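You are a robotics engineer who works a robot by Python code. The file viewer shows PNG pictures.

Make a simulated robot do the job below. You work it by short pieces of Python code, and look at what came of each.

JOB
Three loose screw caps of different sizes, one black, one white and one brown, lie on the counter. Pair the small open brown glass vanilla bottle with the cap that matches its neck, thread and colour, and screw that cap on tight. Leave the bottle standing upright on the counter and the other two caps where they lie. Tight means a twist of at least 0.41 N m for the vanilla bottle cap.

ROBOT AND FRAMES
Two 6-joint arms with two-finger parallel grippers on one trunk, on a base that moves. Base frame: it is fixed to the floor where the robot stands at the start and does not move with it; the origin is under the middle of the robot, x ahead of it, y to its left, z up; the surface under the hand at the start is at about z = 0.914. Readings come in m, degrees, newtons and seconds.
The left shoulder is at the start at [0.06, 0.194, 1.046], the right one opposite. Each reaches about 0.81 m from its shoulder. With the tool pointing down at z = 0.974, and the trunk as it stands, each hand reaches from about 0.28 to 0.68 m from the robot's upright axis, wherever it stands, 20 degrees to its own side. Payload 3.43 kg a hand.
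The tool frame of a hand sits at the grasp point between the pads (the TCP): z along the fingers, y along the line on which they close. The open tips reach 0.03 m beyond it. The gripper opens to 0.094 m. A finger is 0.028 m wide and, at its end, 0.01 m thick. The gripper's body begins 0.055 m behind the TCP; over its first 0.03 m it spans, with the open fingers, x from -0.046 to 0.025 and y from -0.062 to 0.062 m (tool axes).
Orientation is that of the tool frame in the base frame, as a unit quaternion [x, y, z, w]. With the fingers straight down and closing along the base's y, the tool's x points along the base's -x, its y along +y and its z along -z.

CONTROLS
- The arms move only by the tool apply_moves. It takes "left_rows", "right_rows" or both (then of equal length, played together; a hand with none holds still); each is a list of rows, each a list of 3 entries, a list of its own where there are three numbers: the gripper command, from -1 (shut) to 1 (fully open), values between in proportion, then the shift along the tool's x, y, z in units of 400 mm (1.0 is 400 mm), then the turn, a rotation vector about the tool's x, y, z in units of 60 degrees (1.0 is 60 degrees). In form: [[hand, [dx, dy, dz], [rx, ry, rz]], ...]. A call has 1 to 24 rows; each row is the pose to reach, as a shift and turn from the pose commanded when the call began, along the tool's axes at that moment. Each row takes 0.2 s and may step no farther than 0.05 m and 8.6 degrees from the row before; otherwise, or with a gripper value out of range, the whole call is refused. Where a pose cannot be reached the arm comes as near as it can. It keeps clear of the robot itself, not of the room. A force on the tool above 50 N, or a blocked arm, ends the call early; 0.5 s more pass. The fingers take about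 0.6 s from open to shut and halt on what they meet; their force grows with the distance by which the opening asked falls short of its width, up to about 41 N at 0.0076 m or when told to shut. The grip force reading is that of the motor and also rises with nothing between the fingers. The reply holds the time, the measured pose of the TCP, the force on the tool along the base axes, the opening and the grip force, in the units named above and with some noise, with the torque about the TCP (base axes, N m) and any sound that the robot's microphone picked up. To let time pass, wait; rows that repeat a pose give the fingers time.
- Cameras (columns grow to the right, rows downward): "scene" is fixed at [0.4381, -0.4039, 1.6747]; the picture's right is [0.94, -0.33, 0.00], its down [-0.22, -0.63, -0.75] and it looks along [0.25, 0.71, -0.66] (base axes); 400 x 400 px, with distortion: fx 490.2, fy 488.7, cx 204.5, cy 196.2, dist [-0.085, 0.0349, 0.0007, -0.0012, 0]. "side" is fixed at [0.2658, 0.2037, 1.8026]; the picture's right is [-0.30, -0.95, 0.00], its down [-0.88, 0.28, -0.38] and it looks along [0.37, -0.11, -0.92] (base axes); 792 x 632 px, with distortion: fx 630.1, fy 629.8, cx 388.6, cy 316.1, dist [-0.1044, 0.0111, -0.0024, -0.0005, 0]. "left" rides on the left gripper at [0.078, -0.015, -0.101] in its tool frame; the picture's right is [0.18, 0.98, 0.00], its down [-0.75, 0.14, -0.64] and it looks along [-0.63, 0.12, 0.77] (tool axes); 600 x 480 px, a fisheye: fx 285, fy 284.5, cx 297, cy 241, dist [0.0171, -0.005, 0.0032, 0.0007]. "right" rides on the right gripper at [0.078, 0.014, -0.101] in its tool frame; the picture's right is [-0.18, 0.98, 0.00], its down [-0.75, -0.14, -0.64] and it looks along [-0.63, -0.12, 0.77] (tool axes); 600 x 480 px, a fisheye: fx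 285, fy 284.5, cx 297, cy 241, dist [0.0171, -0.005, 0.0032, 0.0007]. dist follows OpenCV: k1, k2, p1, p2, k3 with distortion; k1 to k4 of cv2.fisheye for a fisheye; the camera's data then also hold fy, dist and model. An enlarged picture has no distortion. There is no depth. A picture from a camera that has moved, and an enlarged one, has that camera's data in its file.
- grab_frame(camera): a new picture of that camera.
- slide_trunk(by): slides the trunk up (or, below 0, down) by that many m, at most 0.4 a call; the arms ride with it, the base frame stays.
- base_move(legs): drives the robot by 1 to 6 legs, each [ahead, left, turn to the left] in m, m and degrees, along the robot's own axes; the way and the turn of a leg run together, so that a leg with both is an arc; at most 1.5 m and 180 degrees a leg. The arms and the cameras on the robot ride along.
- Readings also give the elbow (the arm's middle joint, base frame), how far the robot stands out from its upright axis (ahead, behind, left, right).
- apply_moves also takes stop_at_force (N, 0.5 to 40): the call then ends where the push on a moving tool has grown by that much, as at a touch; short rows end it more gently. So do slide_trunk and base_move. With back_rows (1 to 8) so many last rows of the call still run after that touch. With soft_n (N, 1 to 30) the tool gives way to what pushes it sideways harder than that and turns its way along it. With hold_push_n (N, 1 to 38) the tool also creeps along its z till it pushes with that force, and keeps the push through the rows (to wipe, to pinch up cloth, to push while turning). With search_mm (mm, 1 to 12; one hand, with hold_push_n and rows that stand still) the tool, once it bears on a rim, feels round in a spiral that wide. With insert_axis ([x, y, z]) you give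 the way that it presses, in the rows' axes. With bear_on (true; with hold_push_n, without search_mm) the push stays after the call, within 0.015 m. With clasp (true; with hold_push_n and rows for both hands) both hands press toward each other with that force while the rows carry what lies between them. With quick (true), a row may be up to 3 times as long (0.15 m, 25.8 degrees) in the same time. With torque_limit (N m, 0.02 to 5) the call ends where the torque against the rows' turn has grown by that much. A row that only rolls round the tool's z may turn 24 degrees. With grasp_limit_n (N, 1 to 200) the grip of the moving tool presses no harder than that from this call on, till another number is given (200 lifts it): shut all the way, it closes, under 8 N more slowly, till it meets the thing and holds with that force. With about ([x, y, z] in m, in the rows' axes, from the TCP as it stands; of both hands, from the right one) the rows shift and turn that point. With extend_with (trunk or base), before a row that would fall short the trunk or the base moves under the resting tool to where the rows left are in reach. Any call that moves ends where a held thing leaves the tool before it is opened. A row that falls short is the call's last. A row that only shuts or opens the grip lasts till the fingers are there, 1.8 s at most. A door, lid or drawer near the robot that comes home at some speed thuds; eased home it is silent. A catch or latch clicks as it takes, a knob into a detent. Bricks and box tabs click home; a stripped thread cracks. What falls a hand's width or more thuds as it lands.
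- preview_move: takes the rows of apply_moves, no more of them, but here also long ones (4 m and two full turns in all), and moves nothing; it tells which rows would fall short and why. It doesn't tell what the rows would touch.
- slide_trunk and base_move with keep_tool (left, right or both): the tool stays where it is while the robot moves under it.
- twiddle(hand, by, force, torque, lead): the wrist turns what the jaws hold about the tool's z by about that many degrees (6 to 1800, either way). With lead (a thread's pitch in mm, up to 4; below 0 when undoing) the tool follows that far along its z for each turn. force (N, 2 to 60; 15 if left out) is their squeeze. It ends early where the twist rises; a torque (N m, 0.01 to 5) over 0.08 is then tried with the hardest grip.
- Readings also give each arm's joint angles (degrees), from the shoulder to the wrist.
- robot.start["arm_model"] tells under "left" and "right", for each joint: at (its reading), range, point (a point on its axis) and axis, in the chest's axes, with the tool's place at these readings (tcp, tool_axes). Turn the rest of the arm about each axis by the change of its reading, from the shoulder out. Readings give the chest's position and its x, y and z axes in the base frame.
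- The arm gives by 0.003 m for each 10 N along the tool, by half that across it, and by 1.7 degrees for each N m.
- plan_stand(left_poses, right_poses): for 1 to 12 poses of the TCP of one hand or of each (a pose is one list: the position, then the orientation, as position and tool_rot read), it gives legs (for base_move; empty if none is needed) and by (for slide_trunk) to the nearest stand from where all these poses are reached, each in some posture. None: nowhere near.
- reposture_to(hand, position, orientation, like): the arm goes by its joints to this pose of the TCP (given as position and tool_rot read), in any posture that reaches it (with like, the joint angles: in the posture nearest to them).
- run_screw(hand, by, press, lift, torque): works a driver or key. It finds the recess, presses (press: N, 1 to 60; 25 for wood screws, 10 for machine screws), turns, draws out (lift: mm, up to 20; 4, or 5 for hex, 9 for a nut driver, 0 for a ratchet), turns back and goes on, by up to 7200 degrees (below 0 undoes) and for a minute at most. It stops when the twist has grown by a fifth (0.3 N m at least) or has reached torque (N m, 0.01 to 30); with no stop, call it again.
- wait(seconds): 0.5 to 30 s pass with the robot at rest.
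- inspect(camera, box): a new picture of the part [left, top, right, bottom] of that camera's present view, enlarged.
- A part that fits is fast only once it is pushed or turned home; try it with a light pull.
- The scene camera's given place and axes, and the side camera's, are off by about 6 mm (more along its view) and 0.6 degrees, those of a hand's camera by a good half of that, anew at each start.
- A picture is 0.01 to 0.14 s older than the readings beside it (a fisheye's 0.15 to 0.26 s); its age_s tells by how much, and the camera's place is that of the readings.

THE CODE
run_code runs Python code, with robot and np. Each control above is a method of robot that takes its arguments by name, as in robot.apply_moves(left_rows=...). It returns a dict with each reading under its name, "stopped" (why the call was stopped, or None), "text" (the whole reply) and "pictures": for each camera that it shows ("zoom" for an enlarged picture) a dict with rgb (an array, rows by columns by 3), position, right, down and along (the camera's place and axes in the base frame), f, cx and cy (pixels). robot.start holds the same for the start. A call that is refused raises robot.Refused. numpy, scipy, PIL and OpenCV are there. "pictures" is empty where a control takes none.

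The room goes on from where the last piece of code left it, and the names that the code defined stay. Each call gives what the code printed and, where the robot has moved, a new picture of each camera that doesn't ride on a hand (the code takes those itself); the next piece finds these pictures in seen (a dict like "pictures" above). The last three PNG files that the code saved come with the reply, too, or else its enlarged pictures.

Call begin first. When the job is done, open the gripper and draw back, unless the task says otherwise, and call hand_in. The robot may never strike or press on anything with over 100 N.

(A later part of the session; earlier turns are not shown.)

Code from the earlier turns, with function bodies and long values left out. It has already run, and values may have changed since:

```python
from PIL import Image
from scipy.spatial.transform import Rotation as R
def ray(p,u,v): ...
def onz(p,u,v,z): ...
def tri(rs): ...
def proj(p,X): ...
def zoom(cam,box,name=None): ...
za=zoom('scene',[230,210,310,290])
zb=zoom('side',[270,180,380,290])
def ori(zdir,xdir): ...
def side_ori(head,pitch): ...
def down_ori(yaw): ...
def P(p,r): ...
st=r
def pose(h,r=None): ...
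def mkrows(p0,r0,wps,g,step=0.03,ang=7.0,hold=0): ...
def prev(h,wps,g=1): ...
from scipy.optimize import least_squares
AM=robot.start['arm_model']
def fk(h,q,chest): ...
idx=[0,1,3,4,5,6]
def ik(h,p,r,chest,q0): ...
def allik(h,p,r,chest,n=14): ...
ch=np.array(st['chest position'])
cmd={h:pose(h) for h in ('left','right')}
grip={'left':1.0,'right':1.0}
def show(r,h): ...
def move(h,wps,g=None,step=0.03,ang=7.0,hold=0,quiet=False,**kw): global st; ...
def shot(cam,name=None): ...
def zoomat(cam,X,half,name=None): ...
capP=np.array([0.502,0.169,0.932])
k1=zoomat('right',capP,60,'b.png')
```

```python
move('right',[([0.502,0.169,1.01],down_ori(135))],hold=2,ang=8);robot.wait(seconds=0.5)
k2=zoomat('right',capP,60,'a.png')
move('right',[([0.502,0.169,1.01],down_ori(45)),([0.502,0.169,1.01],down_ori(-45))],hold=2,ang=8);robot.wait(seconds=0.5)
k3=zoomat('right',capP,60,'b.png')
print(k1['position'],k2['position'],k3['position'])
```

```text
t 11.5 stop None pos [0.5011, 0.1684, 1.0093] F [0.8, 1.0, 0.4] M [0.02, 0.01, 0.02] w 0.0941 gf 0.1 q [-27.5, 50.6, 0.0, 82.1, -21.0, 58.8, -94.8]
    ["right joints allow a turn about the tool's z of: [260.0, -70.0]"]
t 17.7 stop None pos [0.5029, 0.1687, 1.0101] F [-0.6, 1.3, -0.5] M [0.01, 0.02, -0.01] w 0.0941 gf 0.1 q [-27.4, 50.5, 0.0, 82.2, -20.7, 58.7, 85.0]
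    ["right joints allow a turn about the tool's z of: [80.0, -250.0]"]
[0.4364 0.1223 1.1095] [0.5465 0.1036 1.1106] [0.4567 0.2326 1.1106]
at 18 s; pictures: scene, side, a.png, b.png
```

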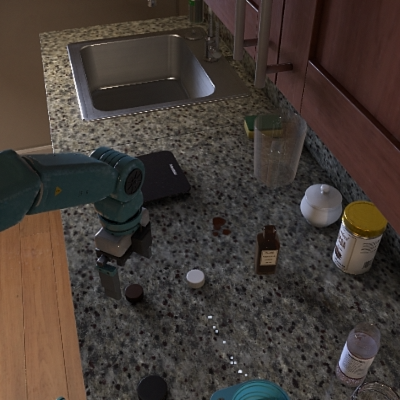

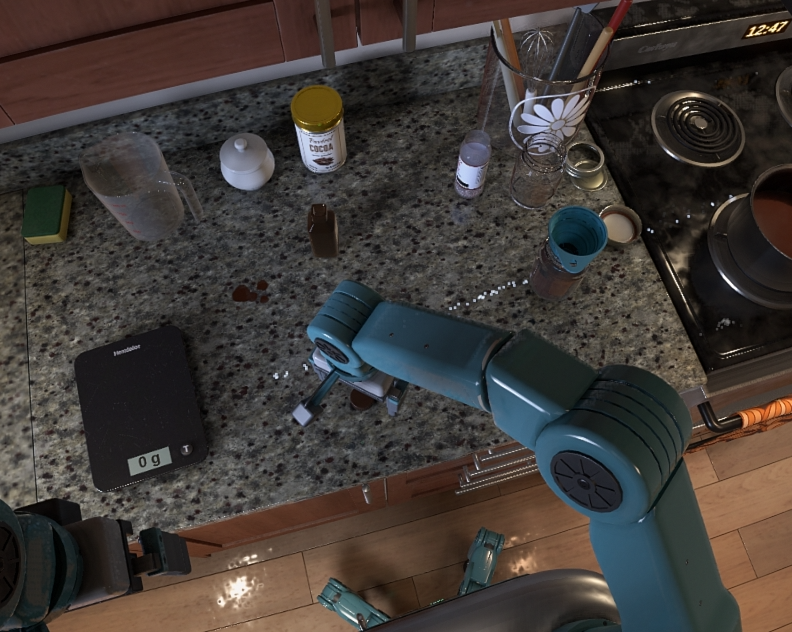

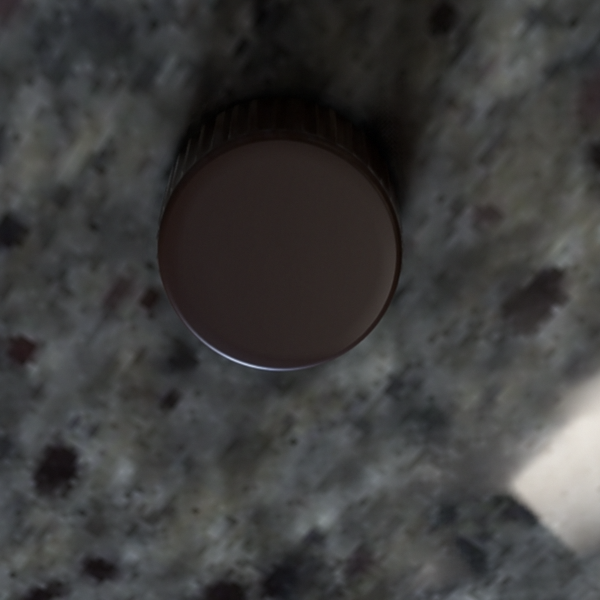

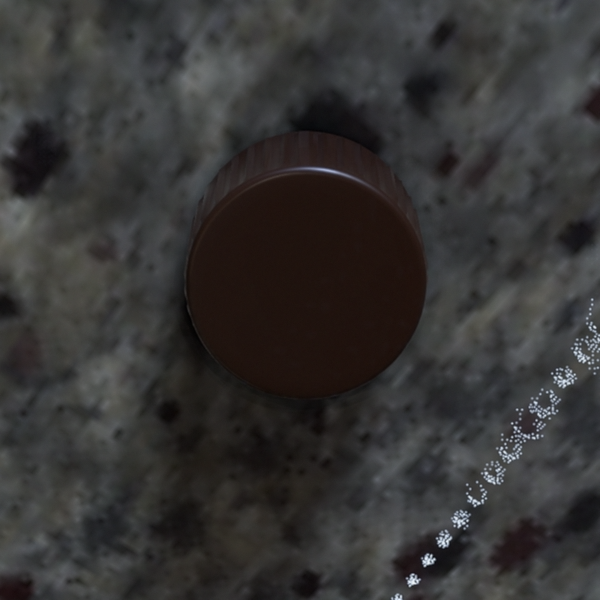

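```python
obs=[(k1,279.5,272,120.5),(k2,280,253,122),(k3,307,283,120)]
X,e=tri([ray(k,u,v) for k,u,v,_ in obs]);print(X,e)
for z in (0.93,0.933,X[2]):
    print(z,[(onz(k,u,v,z).round(4).tolist(),round(np.linalg.norm(onz(k,u-r_,v,z)-onz(k,u+r_,v,z)),4)) for k,u,v,r_ in obs])
# height of the cap: near rim top and bottom
for k,(ut,vt),(ub,vb) in [(k1,(285,154),(287,118)),(k3,(308,167),(309,131))]:
    T=onz(k,ut,vt,X[2])
    for zb_ in (X[2]-0.014,X[2]-0.017,X[2]-0.02): print(zb_,T,onz(k,ub,vb,zb_))
```

```text
[0.5049 0.1679 0.913 ] [0.0008, 0.0017, 0.001]
0.93 [([0.4986, 0.1633, 0.93], np.float64(0.034)), ([0.5093, 0.1637, 0.93], np.float64(0.0342)), ([0.5, 0.1729, 0.93], np.float64(0.034))]
0.933 [([0.4976, 0.1626, 0.933], np.float64(0.0334)), ([0.5099, 0.1627, 0.933], np.float64(0.0336)), ([0.4993, 0.1739, 0.933], np.float64(0.0335))]
0.9129715935556612 [([0.5045, 0.1672, 0.913], np.float64(0.0372)), ([0.5058, 0.1693, 0.913], np.float64(0.0374)), ([0.5041, 0.1673, 0.913], np.float64(0.0373))]
0.8989715935556611 [0.4893 0.1578 0.913 ] [0.4885 0.1576 0.899 ]
0.8959715935556611 [0.4893 0.1578 0.913 ] [0.4892 0.1581 0.896 ]
0.8929715935556611 [0.4893 0.1578 0.913 ] [0.49   0.1586 0.893 ]
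0.8989715935556611 [0.4942 0.1817 0.913 ] [0.4938 0.1827 0.899 ]
0.8959715935556611 [0.4942 0.1817 0.913 ] [0.4944 0.182  0.896 ]
0.8929715935556611 [0.4942 0.1817 0.913 ] [0.4949 0.1812 0.893 ]
at 18 s; pictures: none, as the robot has not moved
```

```python
cx,cy=0.5045,0.1683
move('right',[([cx,cy,1.0],down_ori(45)),([cx,cy,0.968],None)],g=0.2,hold=2,ang=8)
k=zoomat('right',[cx,cy,0.93],130,'a.png')
move('right',[([cx,cy,0.938],None)],step=0.002,stop_at_force=3)
k=zoomat('right',[cx,cy,0.93],130,'b.png')
```

```text
t 21.6 stop None pos [0.5036, 0.1675, 0.9677] F [0.5, -0.4, 0.4] M [0.0, -0.02, -0.05] w 0.056 gf 0.0 q [-25.8, 54.4, 0.0, 83.8, -22.8, 53.2, -3.6]
    ["right joints allow a turn about the tool's z of: [170.0, -160.0]"]
resync 0.005227810249043191 0.13843575724016655
t 24.9 stop stopped in row 14 (right hand): the force on the tool changed by as much as was asked; the commanded pose now lies on the row's line, as far along as the tool got pos [0.505, 0.1681, 0.9432] F [0.7, 0.6, 0.2] M [-0.01, 0.02, 0.0] w 0.056 gf 0.0 q [-25.0, 56.9, 0.0, 83.9, -23.8, 50.6, -2.9]
    ["right joints allow a turn about the tool's z of: [170.0, -170.0]", "stopped in row 14 (right hand): the force on the tool changed by as much as was asked; the commanded pose now lies on the row's line, as far along as the tool got"]
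at 25 s; pictures: scene, side, a.png, b.png
```

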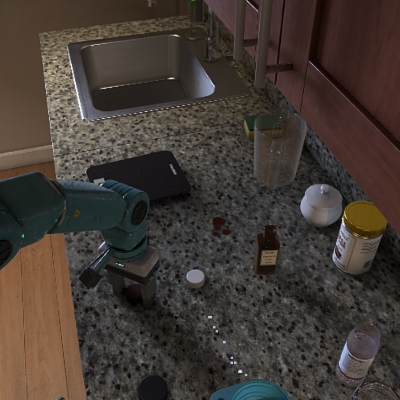

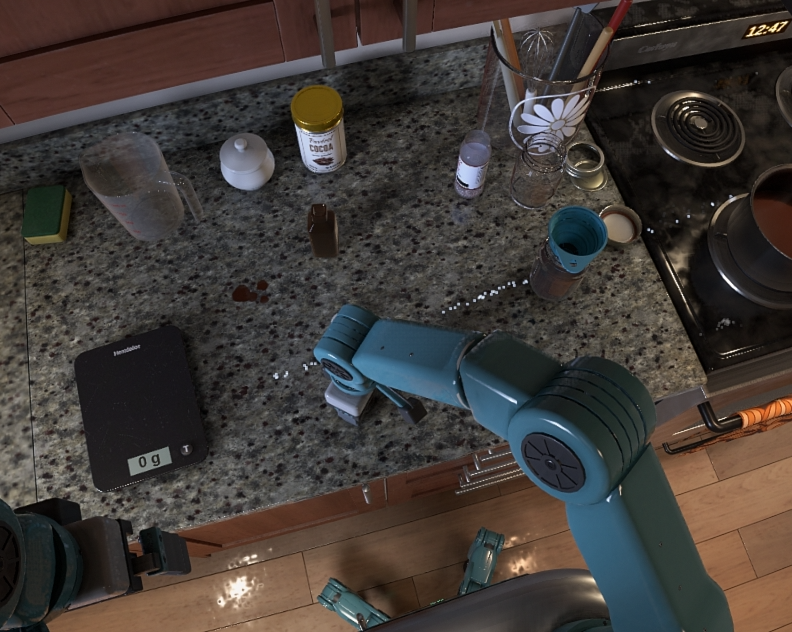

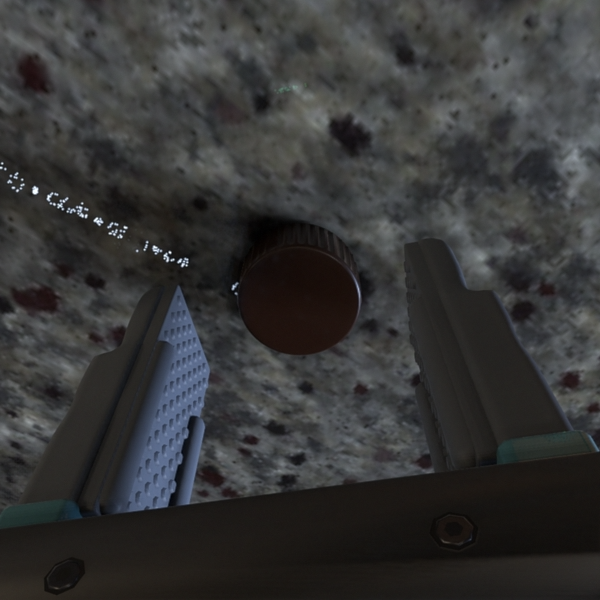

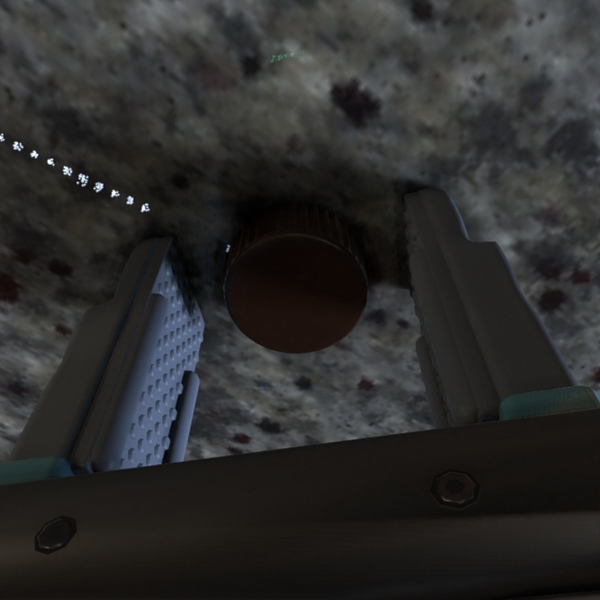

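```python
move('right',[([cx,cy,0.9462],down_ori(45))],hold=1)
move('right',[([cx,cy,0.9462],down_ori(45))],g=-1,hold=3,grasp_limit_n=25)
zgrip=st['right_position'][2]
kg=zoomat('right',[cx,cy,0.93],90,'a.png')
move('right',[([cx,cy,0.97],None)],step=0.006,hold=1)
move('right',[([cx,cy,1.05],None)],step=0.02,hold=2)
kh=zoomat('right',cmd['right'][0]-[0,0,0.016],90,'b.png')
```

```text
t 25.4 stop None pos [0.5036, 0.1685, 0.9472] F [-0.5, 0.2, 0.1] M [0.02, -0.01, 0.0] w 0.056 gf 0.1 q [-25.2, 56.4, 0.0, 84.2, -23.7, 50.8, -2.8]
    ["right joints allow a turn about the tool's z of: [170.0, -170.0]"]
t 27.2 stop None pos [0.5043, 0.167, 0.9487] F [0.1, 0.2, 0.2] M [-0.03, -0.01, -0.04] w 0.0336 gf 24.0 q [-25.2, 56.4, 0.0, 84.1, -23.7, 50.9, -2.9]
    ["right joints allow a turn about the tool's z of: [170.0, -170.0]"]
t 28.5 stop None pos [0.5036, 0.1679, 0.9717] F [0.6, 0.6, -0.2] M [0.04, 0.01, 0.02] w 0.0336 gf 23.7 q [-26.0, 53.9, 0.0, 83.7, -22.6, 53.7, -3.7]
    ["right joints allow a turn about the tool's z of: [170.0, -160.0]"]
t 29.9 stop None pos [0.5029, 0.1673, 1.051] F [0.1, 0.0, 0.4] M [0.0, 0.03, -0.01] w 0.0336 gf 23.8 q [-28.9, 47.5, 0.0, 78.9, -19.4, 64.9, -6.0]
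    ["right joints allow a turn about the tool's z of: [170.0, -160.0]"]
at 30 s; pictures: scene, side, a.png, b.png
```

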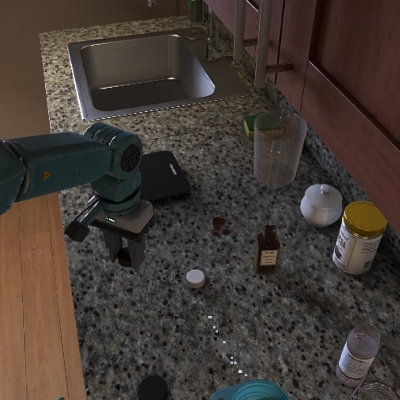

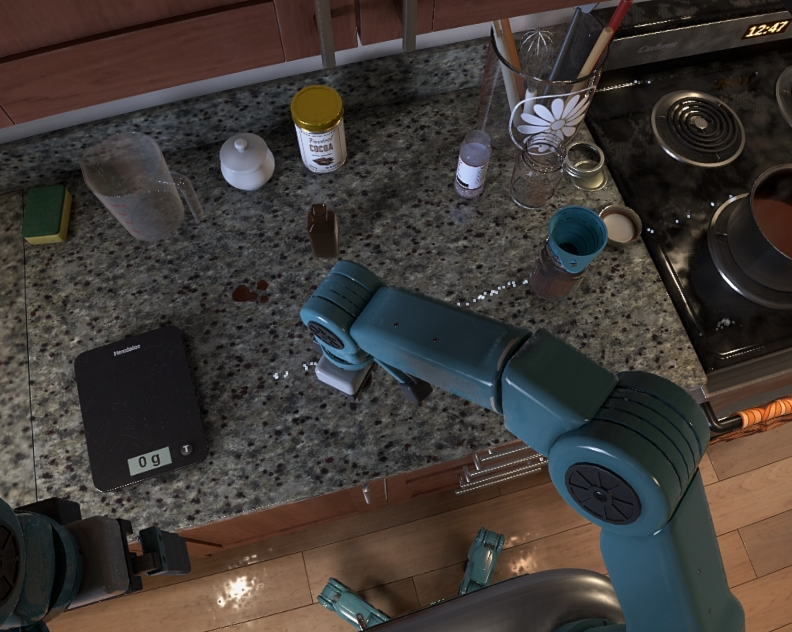

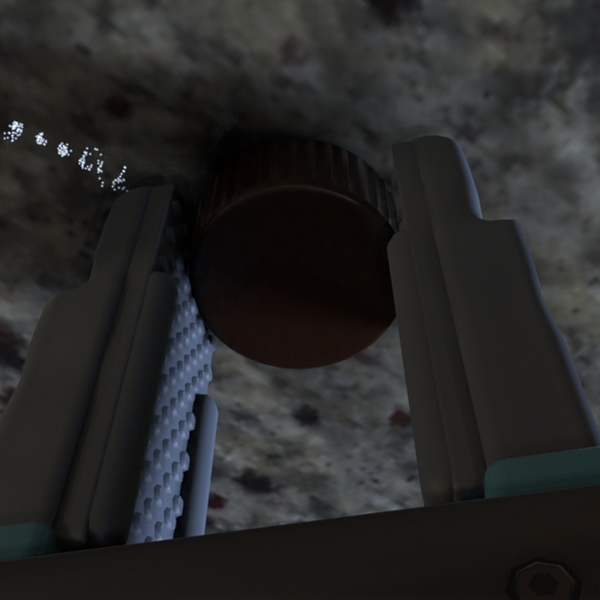

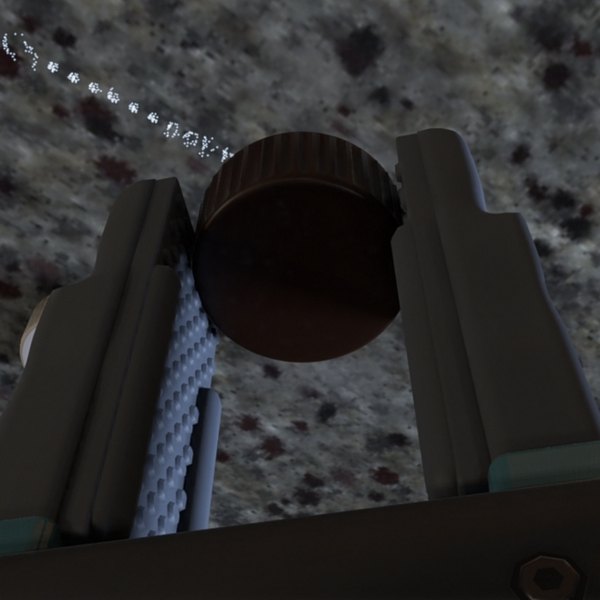

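```python
def sync(h,n=4):
    global st
    ps=[];qs=[]
    for i in range(n):
        st=robot.wait(seconds=0.5);ps.append(st[h+'_position']);qs.append(st[h+'_tool_rot'])
    return np.mean(ps,0),R.from_quat(qs).mean()
cmd['right']=sync('right');print(cmd['right'][0],cmd['right'][1].as_matrix())
move('right',[([0.47,0.10,1.15],down_ori(45)),([0.43,-0.07,1.2],down_ori(45))],hold=1)
ch=np.array(st['chest position'])
pL=np.array([0.58,0.21,1.07]);rL=side_ori(-16.6,20)
qL,e=ik('left',pL,rL,ch,[-10,58,0,102,-1,-51,160]);print(qL,e)
q0=np.array(st['left_joint angles'])
for t in np.linspace(0,1,9):
    p,r_,pts=fk('left',q0+(qL-q0)*t,ch);print(p.round(3),pts[5].round(3),pts[3].round(3))
```

```text
[0.5027 0.1671 1.051 ] [[-0.7081 -0.7061 -0.0018]
 [-0.7061  0.7081 -0.0008]
 [ 0.0018  0.0008 -1.    ]]
t 35.0 stop None pos [0.431, -0.0698, 1.1991] F [-0.6, 0.0, 0.3] M [-0.01, -0.01, -0.02] w 0.0336 gf 24.0 q [-10.7, 11.0, 0.0, 93.4, -20.0, 80.0, -30.1]
    ["right joints allow a turn about the tool's z of: [200.0, -140.0]"]
[-13.5855  35.6993   0.     123.8619   6.4824 -45.2608 156.3717] 1.0222553879860523e-09
[0.323 0.413 1.302] [0.323 0.414 1.507] [0.055 0.457 1.425]
[0.388 0.371 1.264] [0.358 0.39  1.466] [0.084 0.45  1.427]
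[0.442 0.327 1.228] [0.386 0.367 1.421] [0.113 0.442 1.426]
[0.487 0.285 1.195] [0.406 0.345 1.374] [0.141 0.433 1.422]
[0.523 0.25  1.165] [0.418 0.324 1.325] [0.169 0.423 1.416]
[0.55  0.224 1.137] [0.423 0.306 1.276] [0.196 0.413 1.407]
[0.569 0.209 1.112] [0.42  0.29  1.228] [0.221 0.403 1.396]
[0.579 0.204 1.09 ] [0.411 0.276 1.183] [0.246 0.392 1.382]
[0.58 0.21 1.07] [0.395 0.265 1.14 ] [0.268 0.38  1.366]
at 35 s; pictures: scene, side
```

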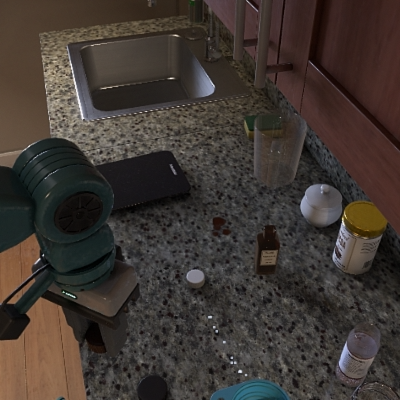

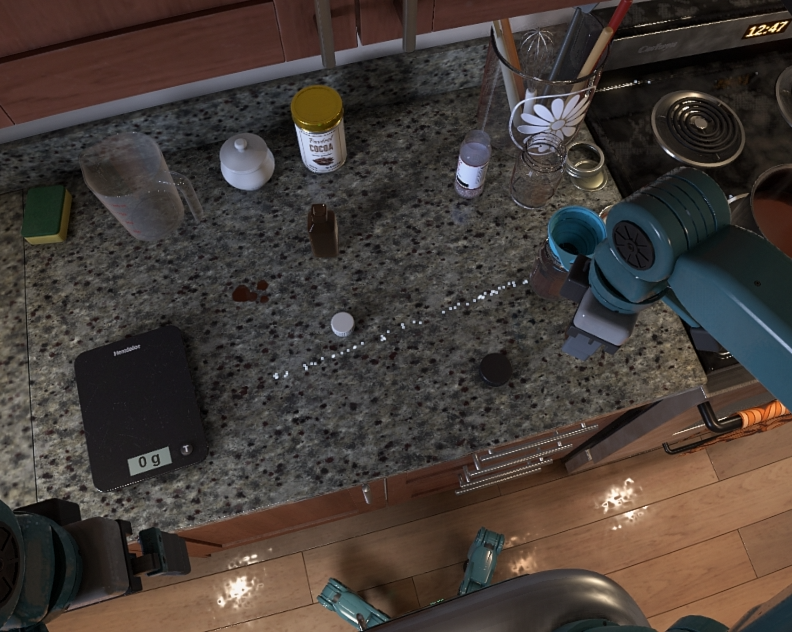

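```python
st=robot.reposture_to(hand='left',position=pL.tolist(),orientation=rL.as_quat().tolist(),like=qL.tolist());show(st,'left')
cmd['left']=(pL,rL)
print(sync('left',3)[0])
botP=np.array([0.76,0.154,0.97])
shot('left','a.png');b1=zoomat('left',botP,90,'b.png')
```

```text
t 38.4 stop None pos [0.5803, 0.2099, 1.0694] F [0.4, 0.5, -0.4] M [0.0, 0.02, 0.01] w 0.094 gf 0.1 q [-13.4, 35.8, 0.0, 123.9, 6.3, -45.4, 156.5]
[0.5802 0.2096 1.0697]
at 40 s; pictures: scene, side, a.png, b.png
```

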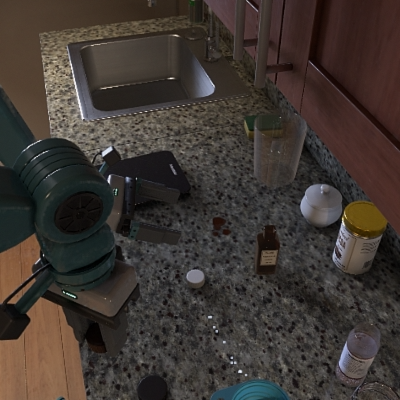

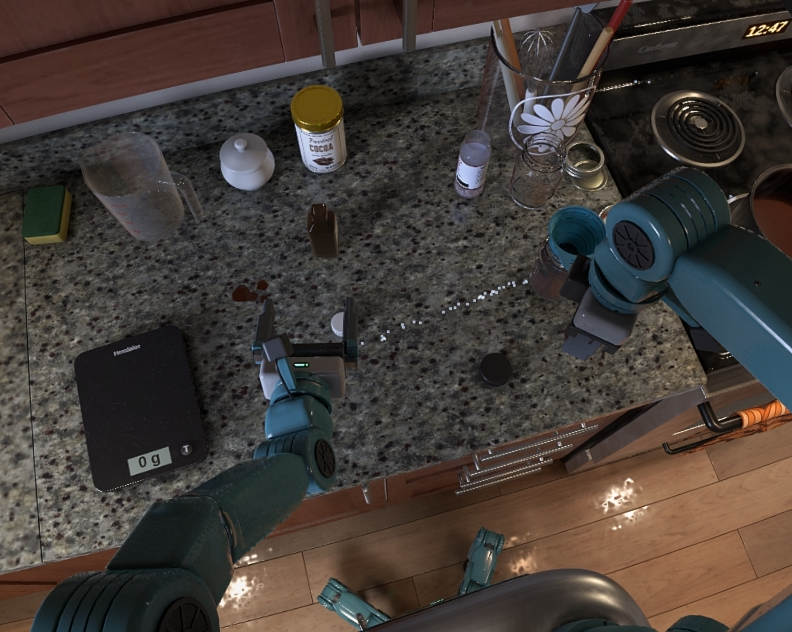

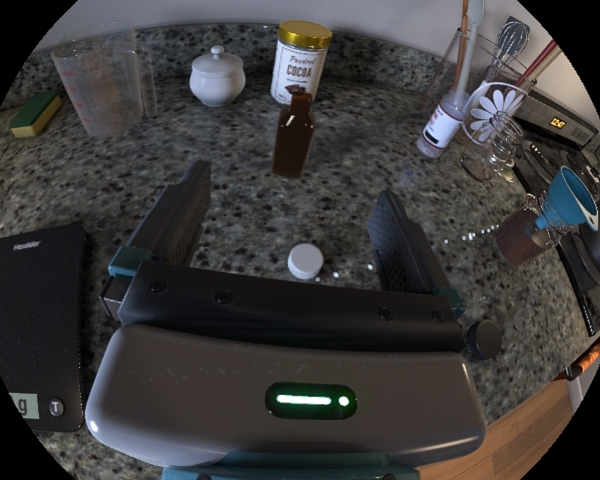

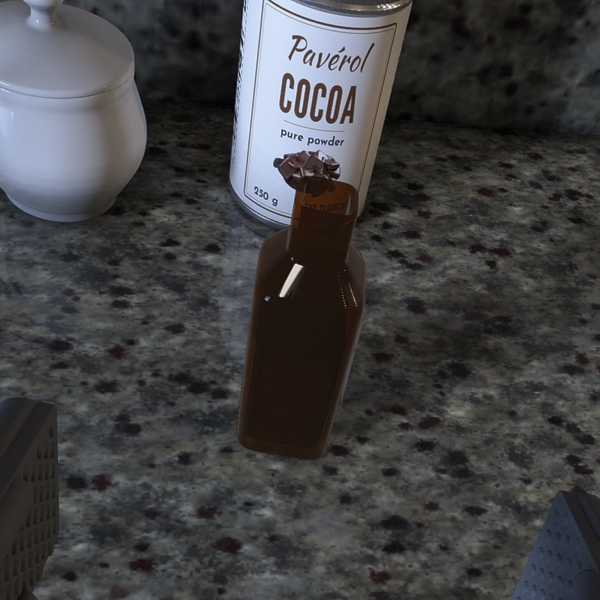

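```python
print(tri([ray(b1,327,197),ray(zb,362,173)]),tri([ray(b1,327,197),ray(za,197,93)]))
A=onz(b1,245,450,0.914);B=onz(b1,318,460,0.914);print(A,B,np.degrees(np.arctan2(*(A-B)[[1,0]]))-90)
A=onz(zb,345,443,0.914);B=onz(zb,460,442,0.914);print(A,B,np.degrees(np.arctan2(*(A-B)[[1,0]]))-90)
A=onz(za,140,320,0.914);B=onz(za,215,319,0.914);print(A,B,np.degrees(np.arctan2(*(B-A)[[1,0]])))
hd=-16.6;dv=np.array([np.cos(np.radians(hd)),np.sin(np.radians(hd)),0])
p=np.array([0.763,0.153,1.0])-0.085*dv
move('left',[(p,side_ori(hd,15))],hold=2,step=0.02)
robot.wait(seconds=0.5)
shot('left','a.png');b2=zoomat('left',botP,130,'b.png')
```

```text
(array([0.7632, 0.1536, 1.024 ]), [0.0005, 0.0005]) (array([0.7622, 0.1559, 1.0271]), [0.0021, 0.0021])
[0.7549 0.1717 0.914 ] [0.747  0.1402 0.914 ] -14.077081525265527
[0.7498 0.1733 0.914 ] [0.7405 0.1426 0.914 ] -16.85494464253948
[0.7454 0.1479 0.914 ] [0.7739 0.1384 0.914 ] -18.42926972806094
t 41.9 stop None pos [0.6807, 0.1774, 1.0022] F [0.7, 0.0, 0.3] M [0.01, -0.01, -0.01] w 0.094 gf 0.1 q [-10.4, 58.7, 0.0, 96.7, -0.1, -45.5, 159.8]
    ["left joints allow a turn about the tool's z of: [330.0, -10.0]"]
at 42 s; pictures: scene, side, a.png, b.png
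```

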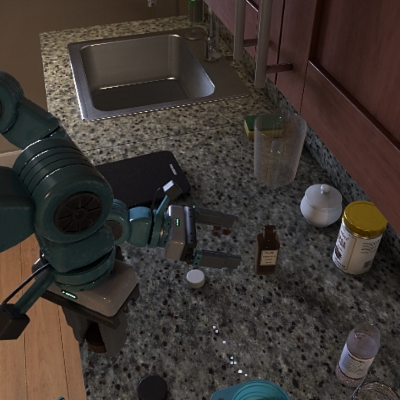

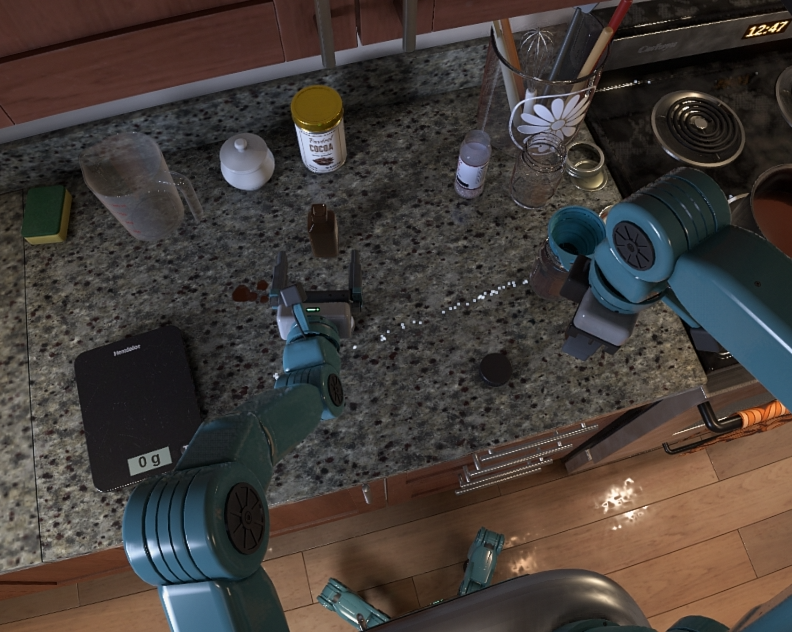

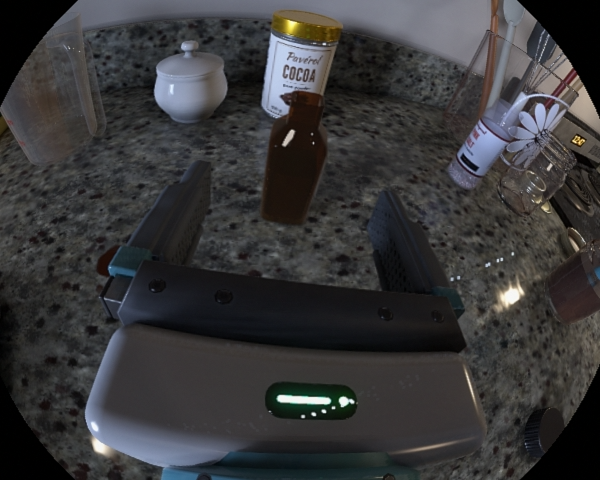

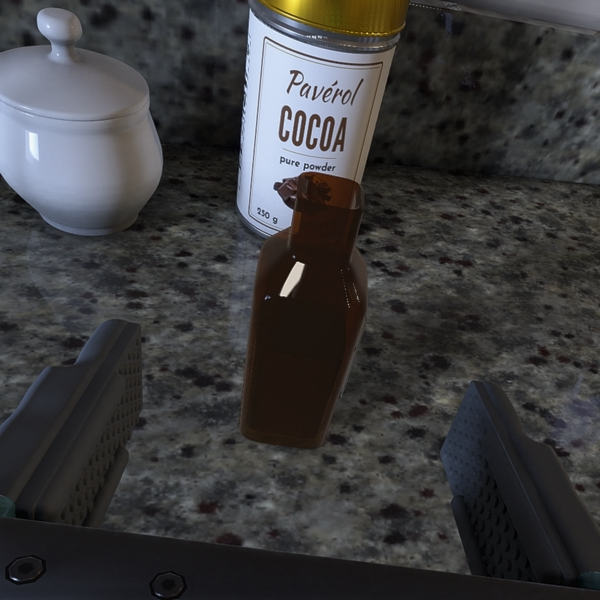

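```python
print(tri([ray(b2,330,191),ray(zb,362,173)]),tri([ray(b2,330,191),ray(b1,327,197)]))
A=onz(b2,247,440,0.914);B=onz(b2,313,449,0.914);print(A,B,np.degrees(np.arctan2(*(A-B)[[1,0]]))-90)
pm,rm=sync('left',3)
for uv in [(141,324),(471,381)]:
    o,d=ray(b2,*uv);o=rm.inv().apply(o-pm);d=rm.inv().apply(d);print(o+d*(0.03-o[2])/d[2])
# bottle profile on the plane through its axis
bc=np.array([0.763,0.154,0])
def onplane(p,u,v,P0,n):
    o,d=ray(p,u,v);return o+d*((P0-o)@n)/(d@n)
lat=np.array([-dv[1],dv[0],0])
for n,uv,off in [('neck front top',(327,206),-0.0105),('neck front base',(318,265),-0.0105),('shoulder front',(305,303),-0.021),('base front',(280,445),-0.021),('L',(252,298),-0.016),('R',(362,312),-0.016)]:
    X=onplane(b2,*uv,bc+off*dv,dv);print(n,X,(X-bc)@lat)
```

```text
(array([0.7636, 0.1535, 1.0233]), [0.0005, 0.0005]) (array([0.768 , 0.1523, 1.0212]), [0.0, 0.0])
[0.7558 0.171  0.914 ] [0.7477 0.1417 0.914 ] -15.469893653012463
[ 0.0129 -0.0465  0.03  ]
[0.0128 0.0439 0.03  ]
neck front top [0.7532 0.158  1.0245] 0.001057678883843306
neck front base [0.7529 0.1569 1.0057] -9.405174906988937e-05
shoulder front [0.7435 0.1622 0.9985] 0.0022766869926680827
base front [0.7429 0.1601 0.9256] 5.323430552246437e-05
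L [0.7531 0.1769 0.993 ] 0.01913063826093462
R [0.7428 0.1421 0.9954] -0.01720434450746374
at 44 s; pictures: scene, side
```

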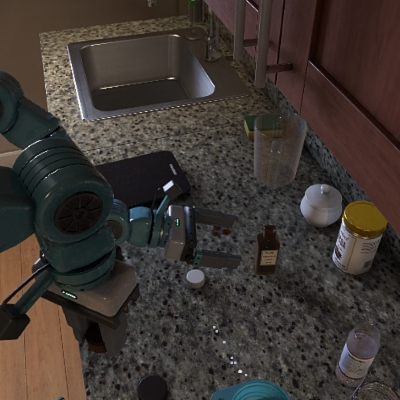

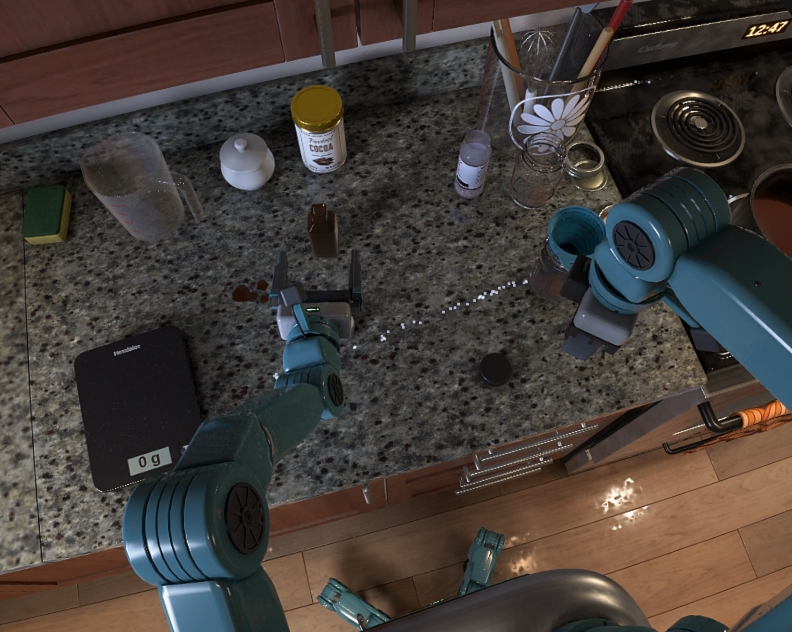

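```python
hd=-16.3;dv=np.array([np.cos(np.radians(hd)),np.sin(np.radians(hd)),0]);lat=np.array([-dv[1],dv[0],0])
bc=np.array([0.7655,0.1518,0.0]);rB=side_ori(hd,12)
gp=bc-0.005*dv+[0,0,0.962]
move('left',[(gp-0.045*dv+[0,0,0.012],rB)],step=0.01,stop_at_force=4)
if not st['stopped']: move('left',[(gp,rB)],step=0.008,stop_at_force=4,hold=1)
robot.wait(seconds=0.5)
shot('left','a.png');z_=zoom('scene',[150,190,320,320],'b.png');z_=zoom('side',[250,180,390,330],'c.png')
```

```text
t 46.2 stop None pos [0.7166, 0.1654, 0.9753] F [1.2, -0.8, -0.2] M [-0.02, -0.03, -0.01] w 0.094 gf 0.1 q [-9.6, 67.8, 0.0, 84.2, -2.4, -45.1, 161.1]
    ["left joints allow a turn about the tool's z of: [330.0, -10.0]"]
t 48.6 stop None pos [0.7598, 0.154, 0.9628] F [0.3, 0.5, -0.9] M [-0.02, 0.0, 0.02] w 0.094 gf 0.0 q [-9.5, 75.9, 0.0, 66.9, -3.1, -35.9, 161.9]
    ["left joints allow a turn about the tool's z of: [330.0, -10.0]"]
at 49 s; pictures: scene, side, a.png, b.png, c.png
```

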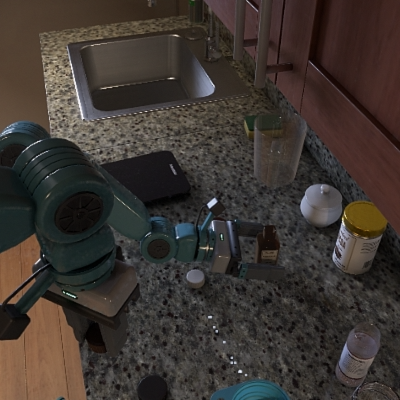

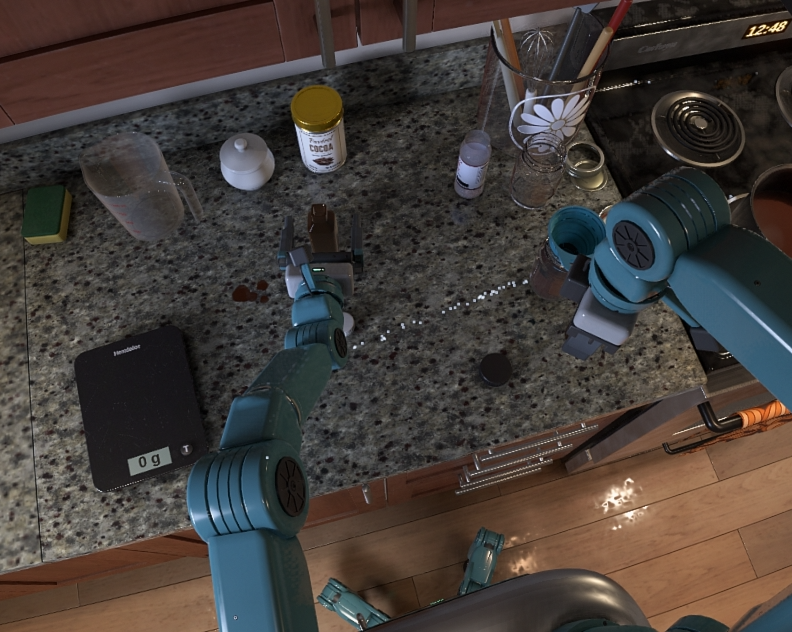

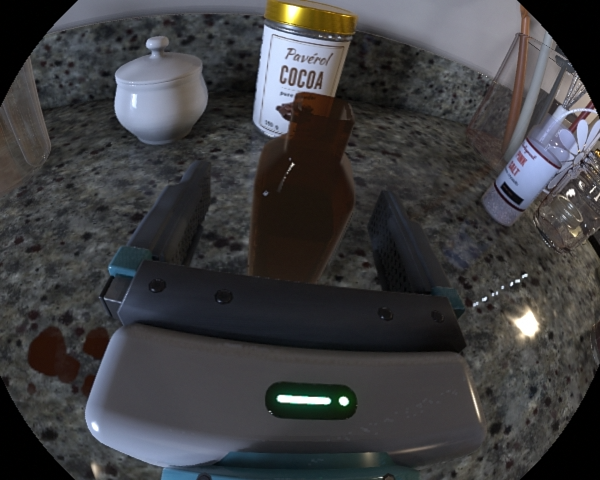

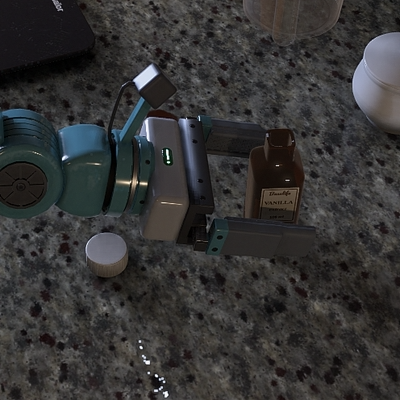

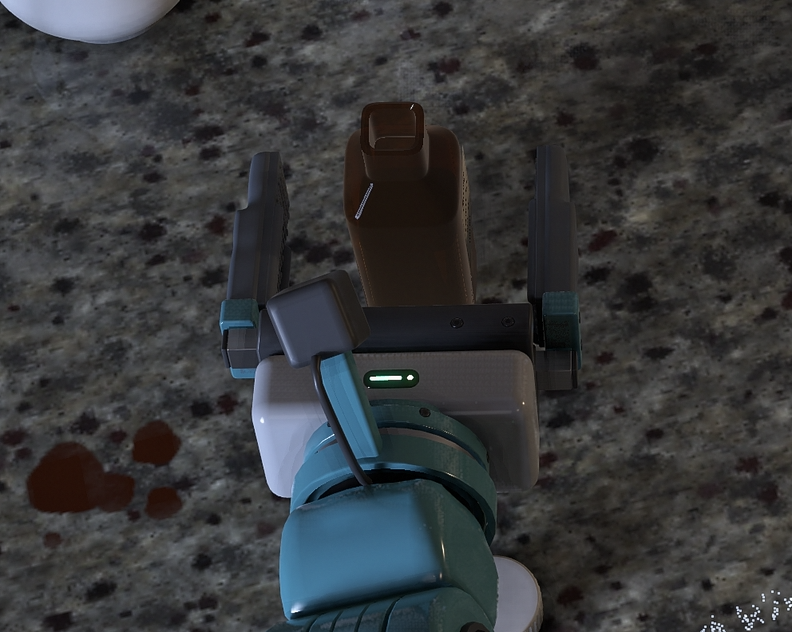

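```python
move('left',[(gp,rB)],g=0.05,hold=2)
move('left',[(gp,rB)],g=-1,hold=3,grasp_limit_n=6)
move('left',[(gp,rB)],g=-1,hold=3,grasp_limit_n=35)
gp_meas=sync('left',3);print(gp_meas[0],st['left_force'])
lb=shot('left','a.png')
move('left',[(gp+[0,0,0.04],rB)],step=0.006,hold=2)
r=robot.wait(seconds=1);show(r,'left')
shot('left','b.png');z_=zoom('scene',[150,170,320,320],'c.png')
```

```text
t 50.3 stop None pos [0.7599, 0.1538, 0.9629] F [-0.4, 0.0, 0.5] M [0.0, -0.02, -0.02] w 0.05 gf 0.1 q [-9.5, 75.9, 0.0, 66.9, -3.0, -35.9, 161.9]
    ["left joints allow a turn about the tool's z of: [330.0, -10.0]"]
t 51.7 stop None pos [0.7599, 0.1537, 0.9628] F [-0.4, 1.0, 0.3] M [-0.01, -0.02, 0.0] w 0.0462 gf 4.6 q [-9.5, 75.9, 0.0, 66.9, -3.0, -35.9, 161.9]
    ["left joints allow a turn about the tool's z of: [330.0, -10.0]"]
t 52.6 stop None pos [0.7599, 0.1537, 0.9628] F [0.1, 0.6, -0.1] M [-0.03, 0.0, -0.01] w 0.0457 gf 30.6 q [-9.5, 75.9, 0.0, 66.9, -3.0, -35.9, 161.9]
    ["left joints allow a turn about the tool's z of: [330.0, -10.0]"]
[0.7599 0.1537 0.9628] [0.5, 1.2, 0.8]
t 56.0 stop None pos [0.7598, 0.1532, 1.0016] F [0.4, 0.4, -1.6] M [-0.04, -0.01, 0.03] w 0.0457 gf 30.9 q [-11.0, 70.6, 0.0, 69.9, -0.7, -33.6, 160.4]
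    ["left joints allow a turn about the tool's z of: [330.0, -10.0]"]
t 57.0 stop None pos [0.7601, 0.1532, 1.0021] F [-0.5, -0.4, -1.5] M [0.01, 0.03, 0.0] w 0.0457 gf 30.4 q [-11.0, 70.6, 0.0, 69.9, -0.7, -33.5, 160.4]
at 57 s; pictures: scene, side, a.png, b.png, c.png
```

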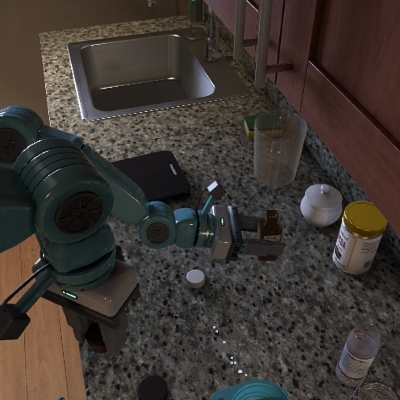

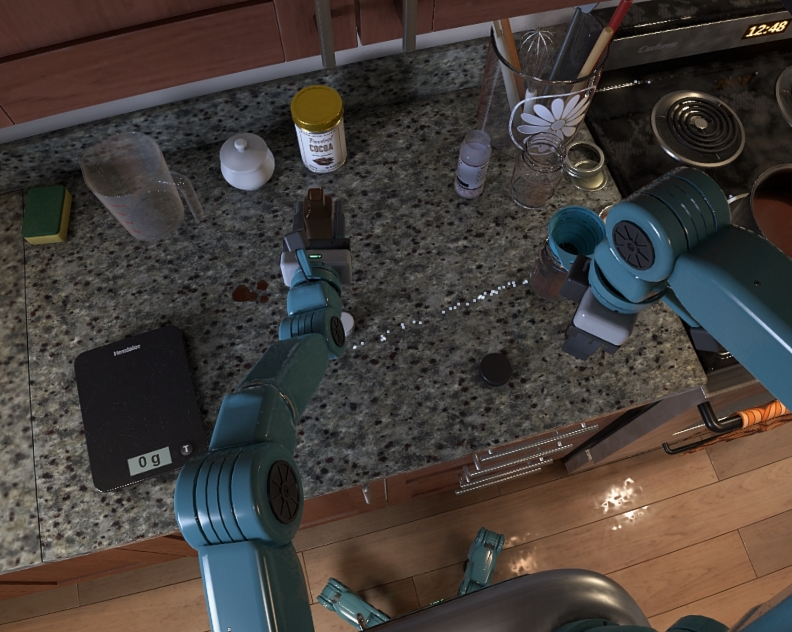

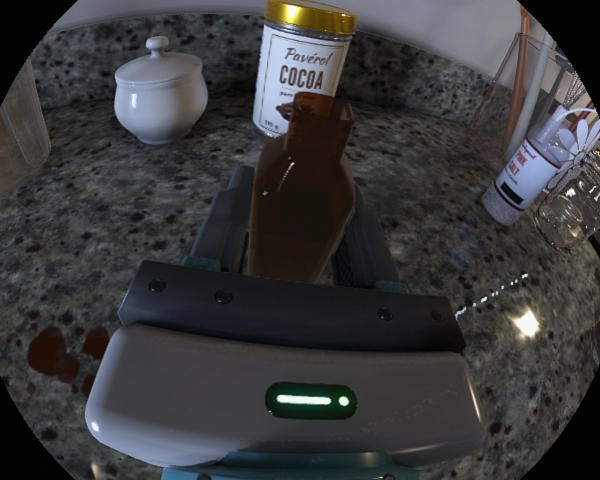

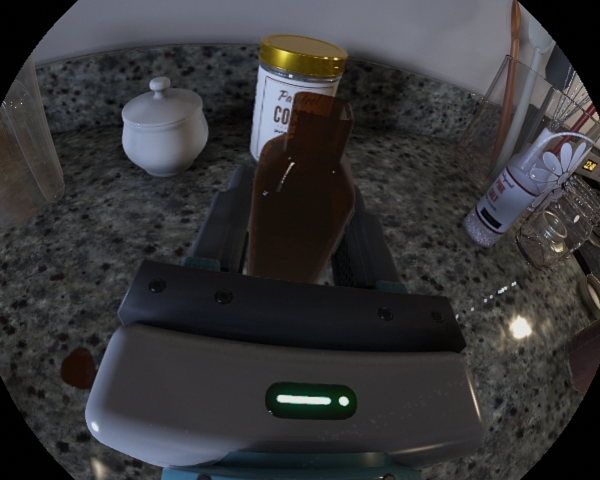

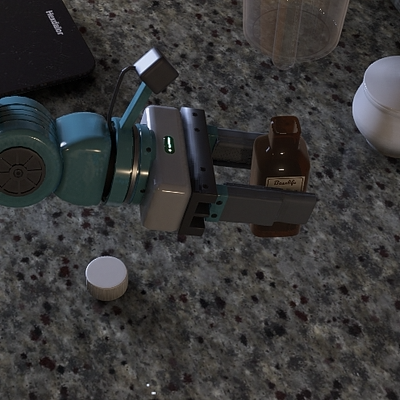

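```python
hw=-38;rW=side_ori(hw,12);dw=np.array([np.cos(np.radians(hw)),np.sin(np.radians(hw)),0]);lw=np.array([-dw[1],dw[0],0])
wp=np.array([0.515,0.115,0.962])
def eased(p0,r0,p1,r1,n):
    rv=(r0.inv()*r1).as_rotvec();ts=(1-np.cos(np.pi*np.arange(1,n+1)/n))/2
    return [(p0+(p1-p0)*t,r0*R.from_rotvec(rv*t)) for t in ts]
wps=eased(*cmd['left'],wp+[0,0,0.04],rW,22)
p0,r0=cmd['left'];print(robot.preview_move(left_rows=mkrows(p0,r0,wps+[(wp,rW)],-1,step=0.05))['text'])
move('left',wps,hold=1)
if not st['stopped']:
    move('left',[(wp+[0,0,0.008],rW)],step=0.008,hold=1)
    move('left',[(wp-[0,0,0.004],rW)],step=0.001,stop_at_force=2.5)
    r=robot.wait(seconds=1);show(r,'left')
shot('left','a.png');z_=zoom('scene',[50,230,220,400],'b.png')
```

```text
every row is in reach
t 61.7 stop None pos [0.5156, 0.1138, 1.0013] F [-0.1, -0.1, -1.9] M [0.01, 0.0, 0.01] w 0.0457 gf 30.6 q [-13.7, 52.0, 0.0, 128.2, -18.9, -66.4, 162.6]
    ["left joints allow a turn about the tool's z of: [330.0, -10.0]"]
t 62.9 stop None pos [0.5166, 0.1132, 0.9699] F [0.3, 0.9, -2.2] M [0.01, 0.02, 0.01] w 0.0457 gf 30.4 q [-11.8, 57.8, 0.0, 126.0, -20.4, -69.8, 161.2]
    ["left joints allow a turn about the tool's z of: [330.0, -10.0]"]
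resync 0.0037094473981983326 0.2458005955144687
t 65.5 stop stopped in row 10 (left hand): the force on the tool changed by as much as was asked; the commanded pose now lies on the row's line, as far along as the tool got pos [0.5142, 0.1154, 0.9616] F [1.3, 0.4, -0.5] M [-0.02, -0.01, 0.02] w 0.0457 gf 30.5 q [-11.2, 59.1, 0.0, 125.7, -20.8, -70.7, 160.8]
    ["left joints allow a turn about the tool's z of: [330.0, -10.0]", "stopped in row 10 (left hand): the force on the tool changed by as much as was asked; the commanded pose now lies on the row's line, as far along as the tool got"]
t 66.5 stop None pos [0.5142, 0.1154, 0.9616] F [0.2, 0.9, 0.0] M [-0.04, -0.02, 0.0] w 0.0457 gf 30.5 q [-11.2, 59.1, 0.0, 125.7, -20.8, -70.7, 160.8]
at 66 s; pictures: scene, side, a.png, b.png
```

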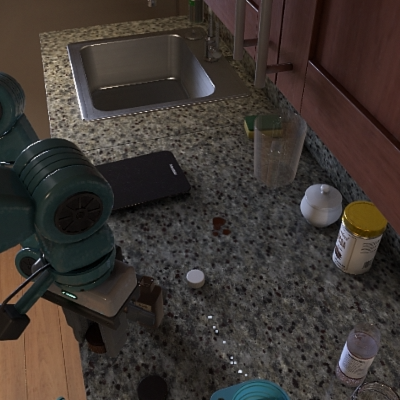

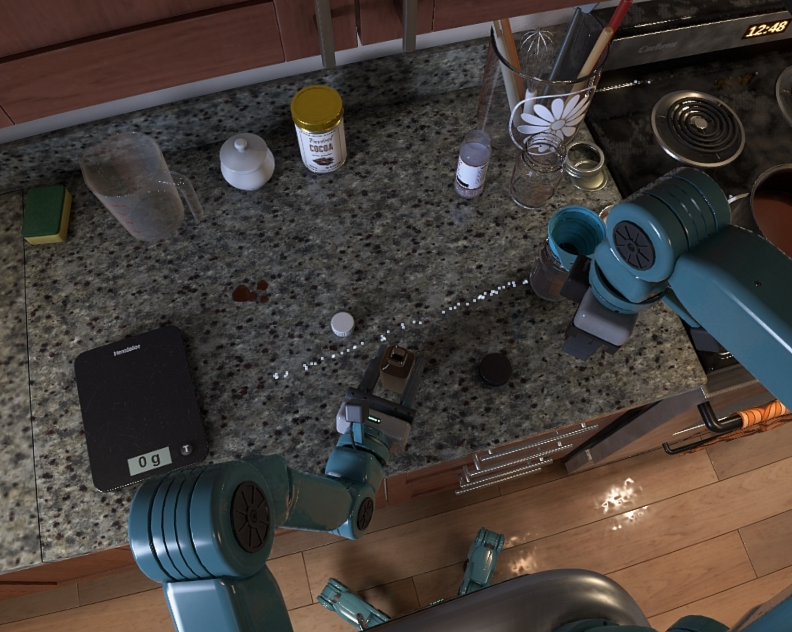

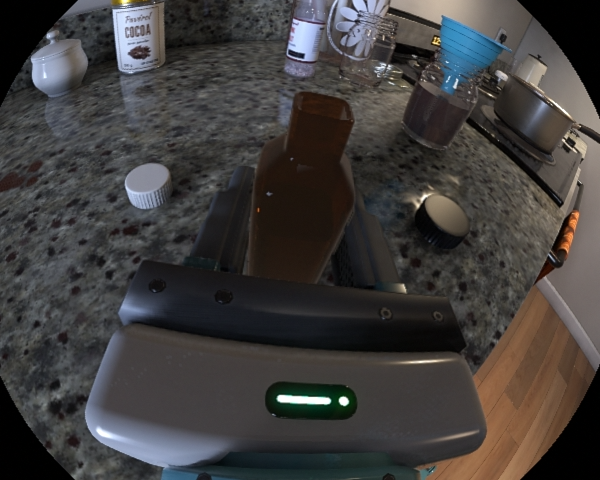

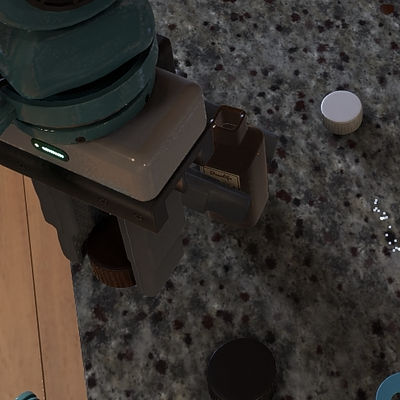

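```python
move('left',[cmd['left']],g=-1,hold=2,grasp_limit_n=200)
Lp,Lr=sync('left',3);print(Lp,st['left_force'],st['left_finger_force'])
nk=Lp+0.006*dw;nk[2]=1.021;print(nk)
ns=zoomat('side',nk,40,'a.png');nl=zoomat('left',nk,70)
move('right',[([0.47,0.02,1.19],down_ori(52)),([nk[0],nk[1],1.15],down_ori(52))],hold=2)
robot.wait(seconds=0.5);n1=zoomat('right',nk,50,'b.png')
move('right',[([nk[0],nk[1],1.15],down_ori(120)),([nk[0],nk[1],1.15],down_ori(142))],hold=2,ang=8)
robot.wait(seconds=0.5);n2=zoomat('right',nk,50,'c.png')
```

```text
t 67.1 stop None pos [0.5143, 0.1154, 0.9616] F [0.9, -0.3, 0.1] M [-0.01, 0.02, 0.0] w 0.0456 gf 40.3 q [-11.2, 59.1, 0.0, 125.7, -20.9, -70.7, 160.9]
    ["left joints allow a turn about the tool's z of: [330.0, -10.0]"]
[0.5143 0.1154 0.9616] [0.6, -0.3, 0.0] 40.5
[0.519  0.1117 1.021 ]
t 70.9 stop None pos [0.5199, 0.1107, 1.1459] F [0.2, -0.9, 0.2] M [0.02, 0.0, 0.01] w 0.0336 gf 24.2 q [-25.8, 40.4, 0.0, 69.1, -18.1, 79.7, -21.2]
    ["right joints allow a turn about the tool's z of: [190.0, -150.0]"]
t 74.4 stop None pos [0.5195, 0.1118, 1.1499] F [-1.1, -0.6, 0.6] M [0.0, 0.01, 0.0] w 0.0336 gf 24.0 q [-26.0, 40.2, 0.0, 68.7, -18.3, 80.2, -111.5]
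    ["right joints allow a turn about the tool's z of: [280.0, -60.0]"]
at 75 s; pictures: scene, side, a.png, b.png, c.png
```

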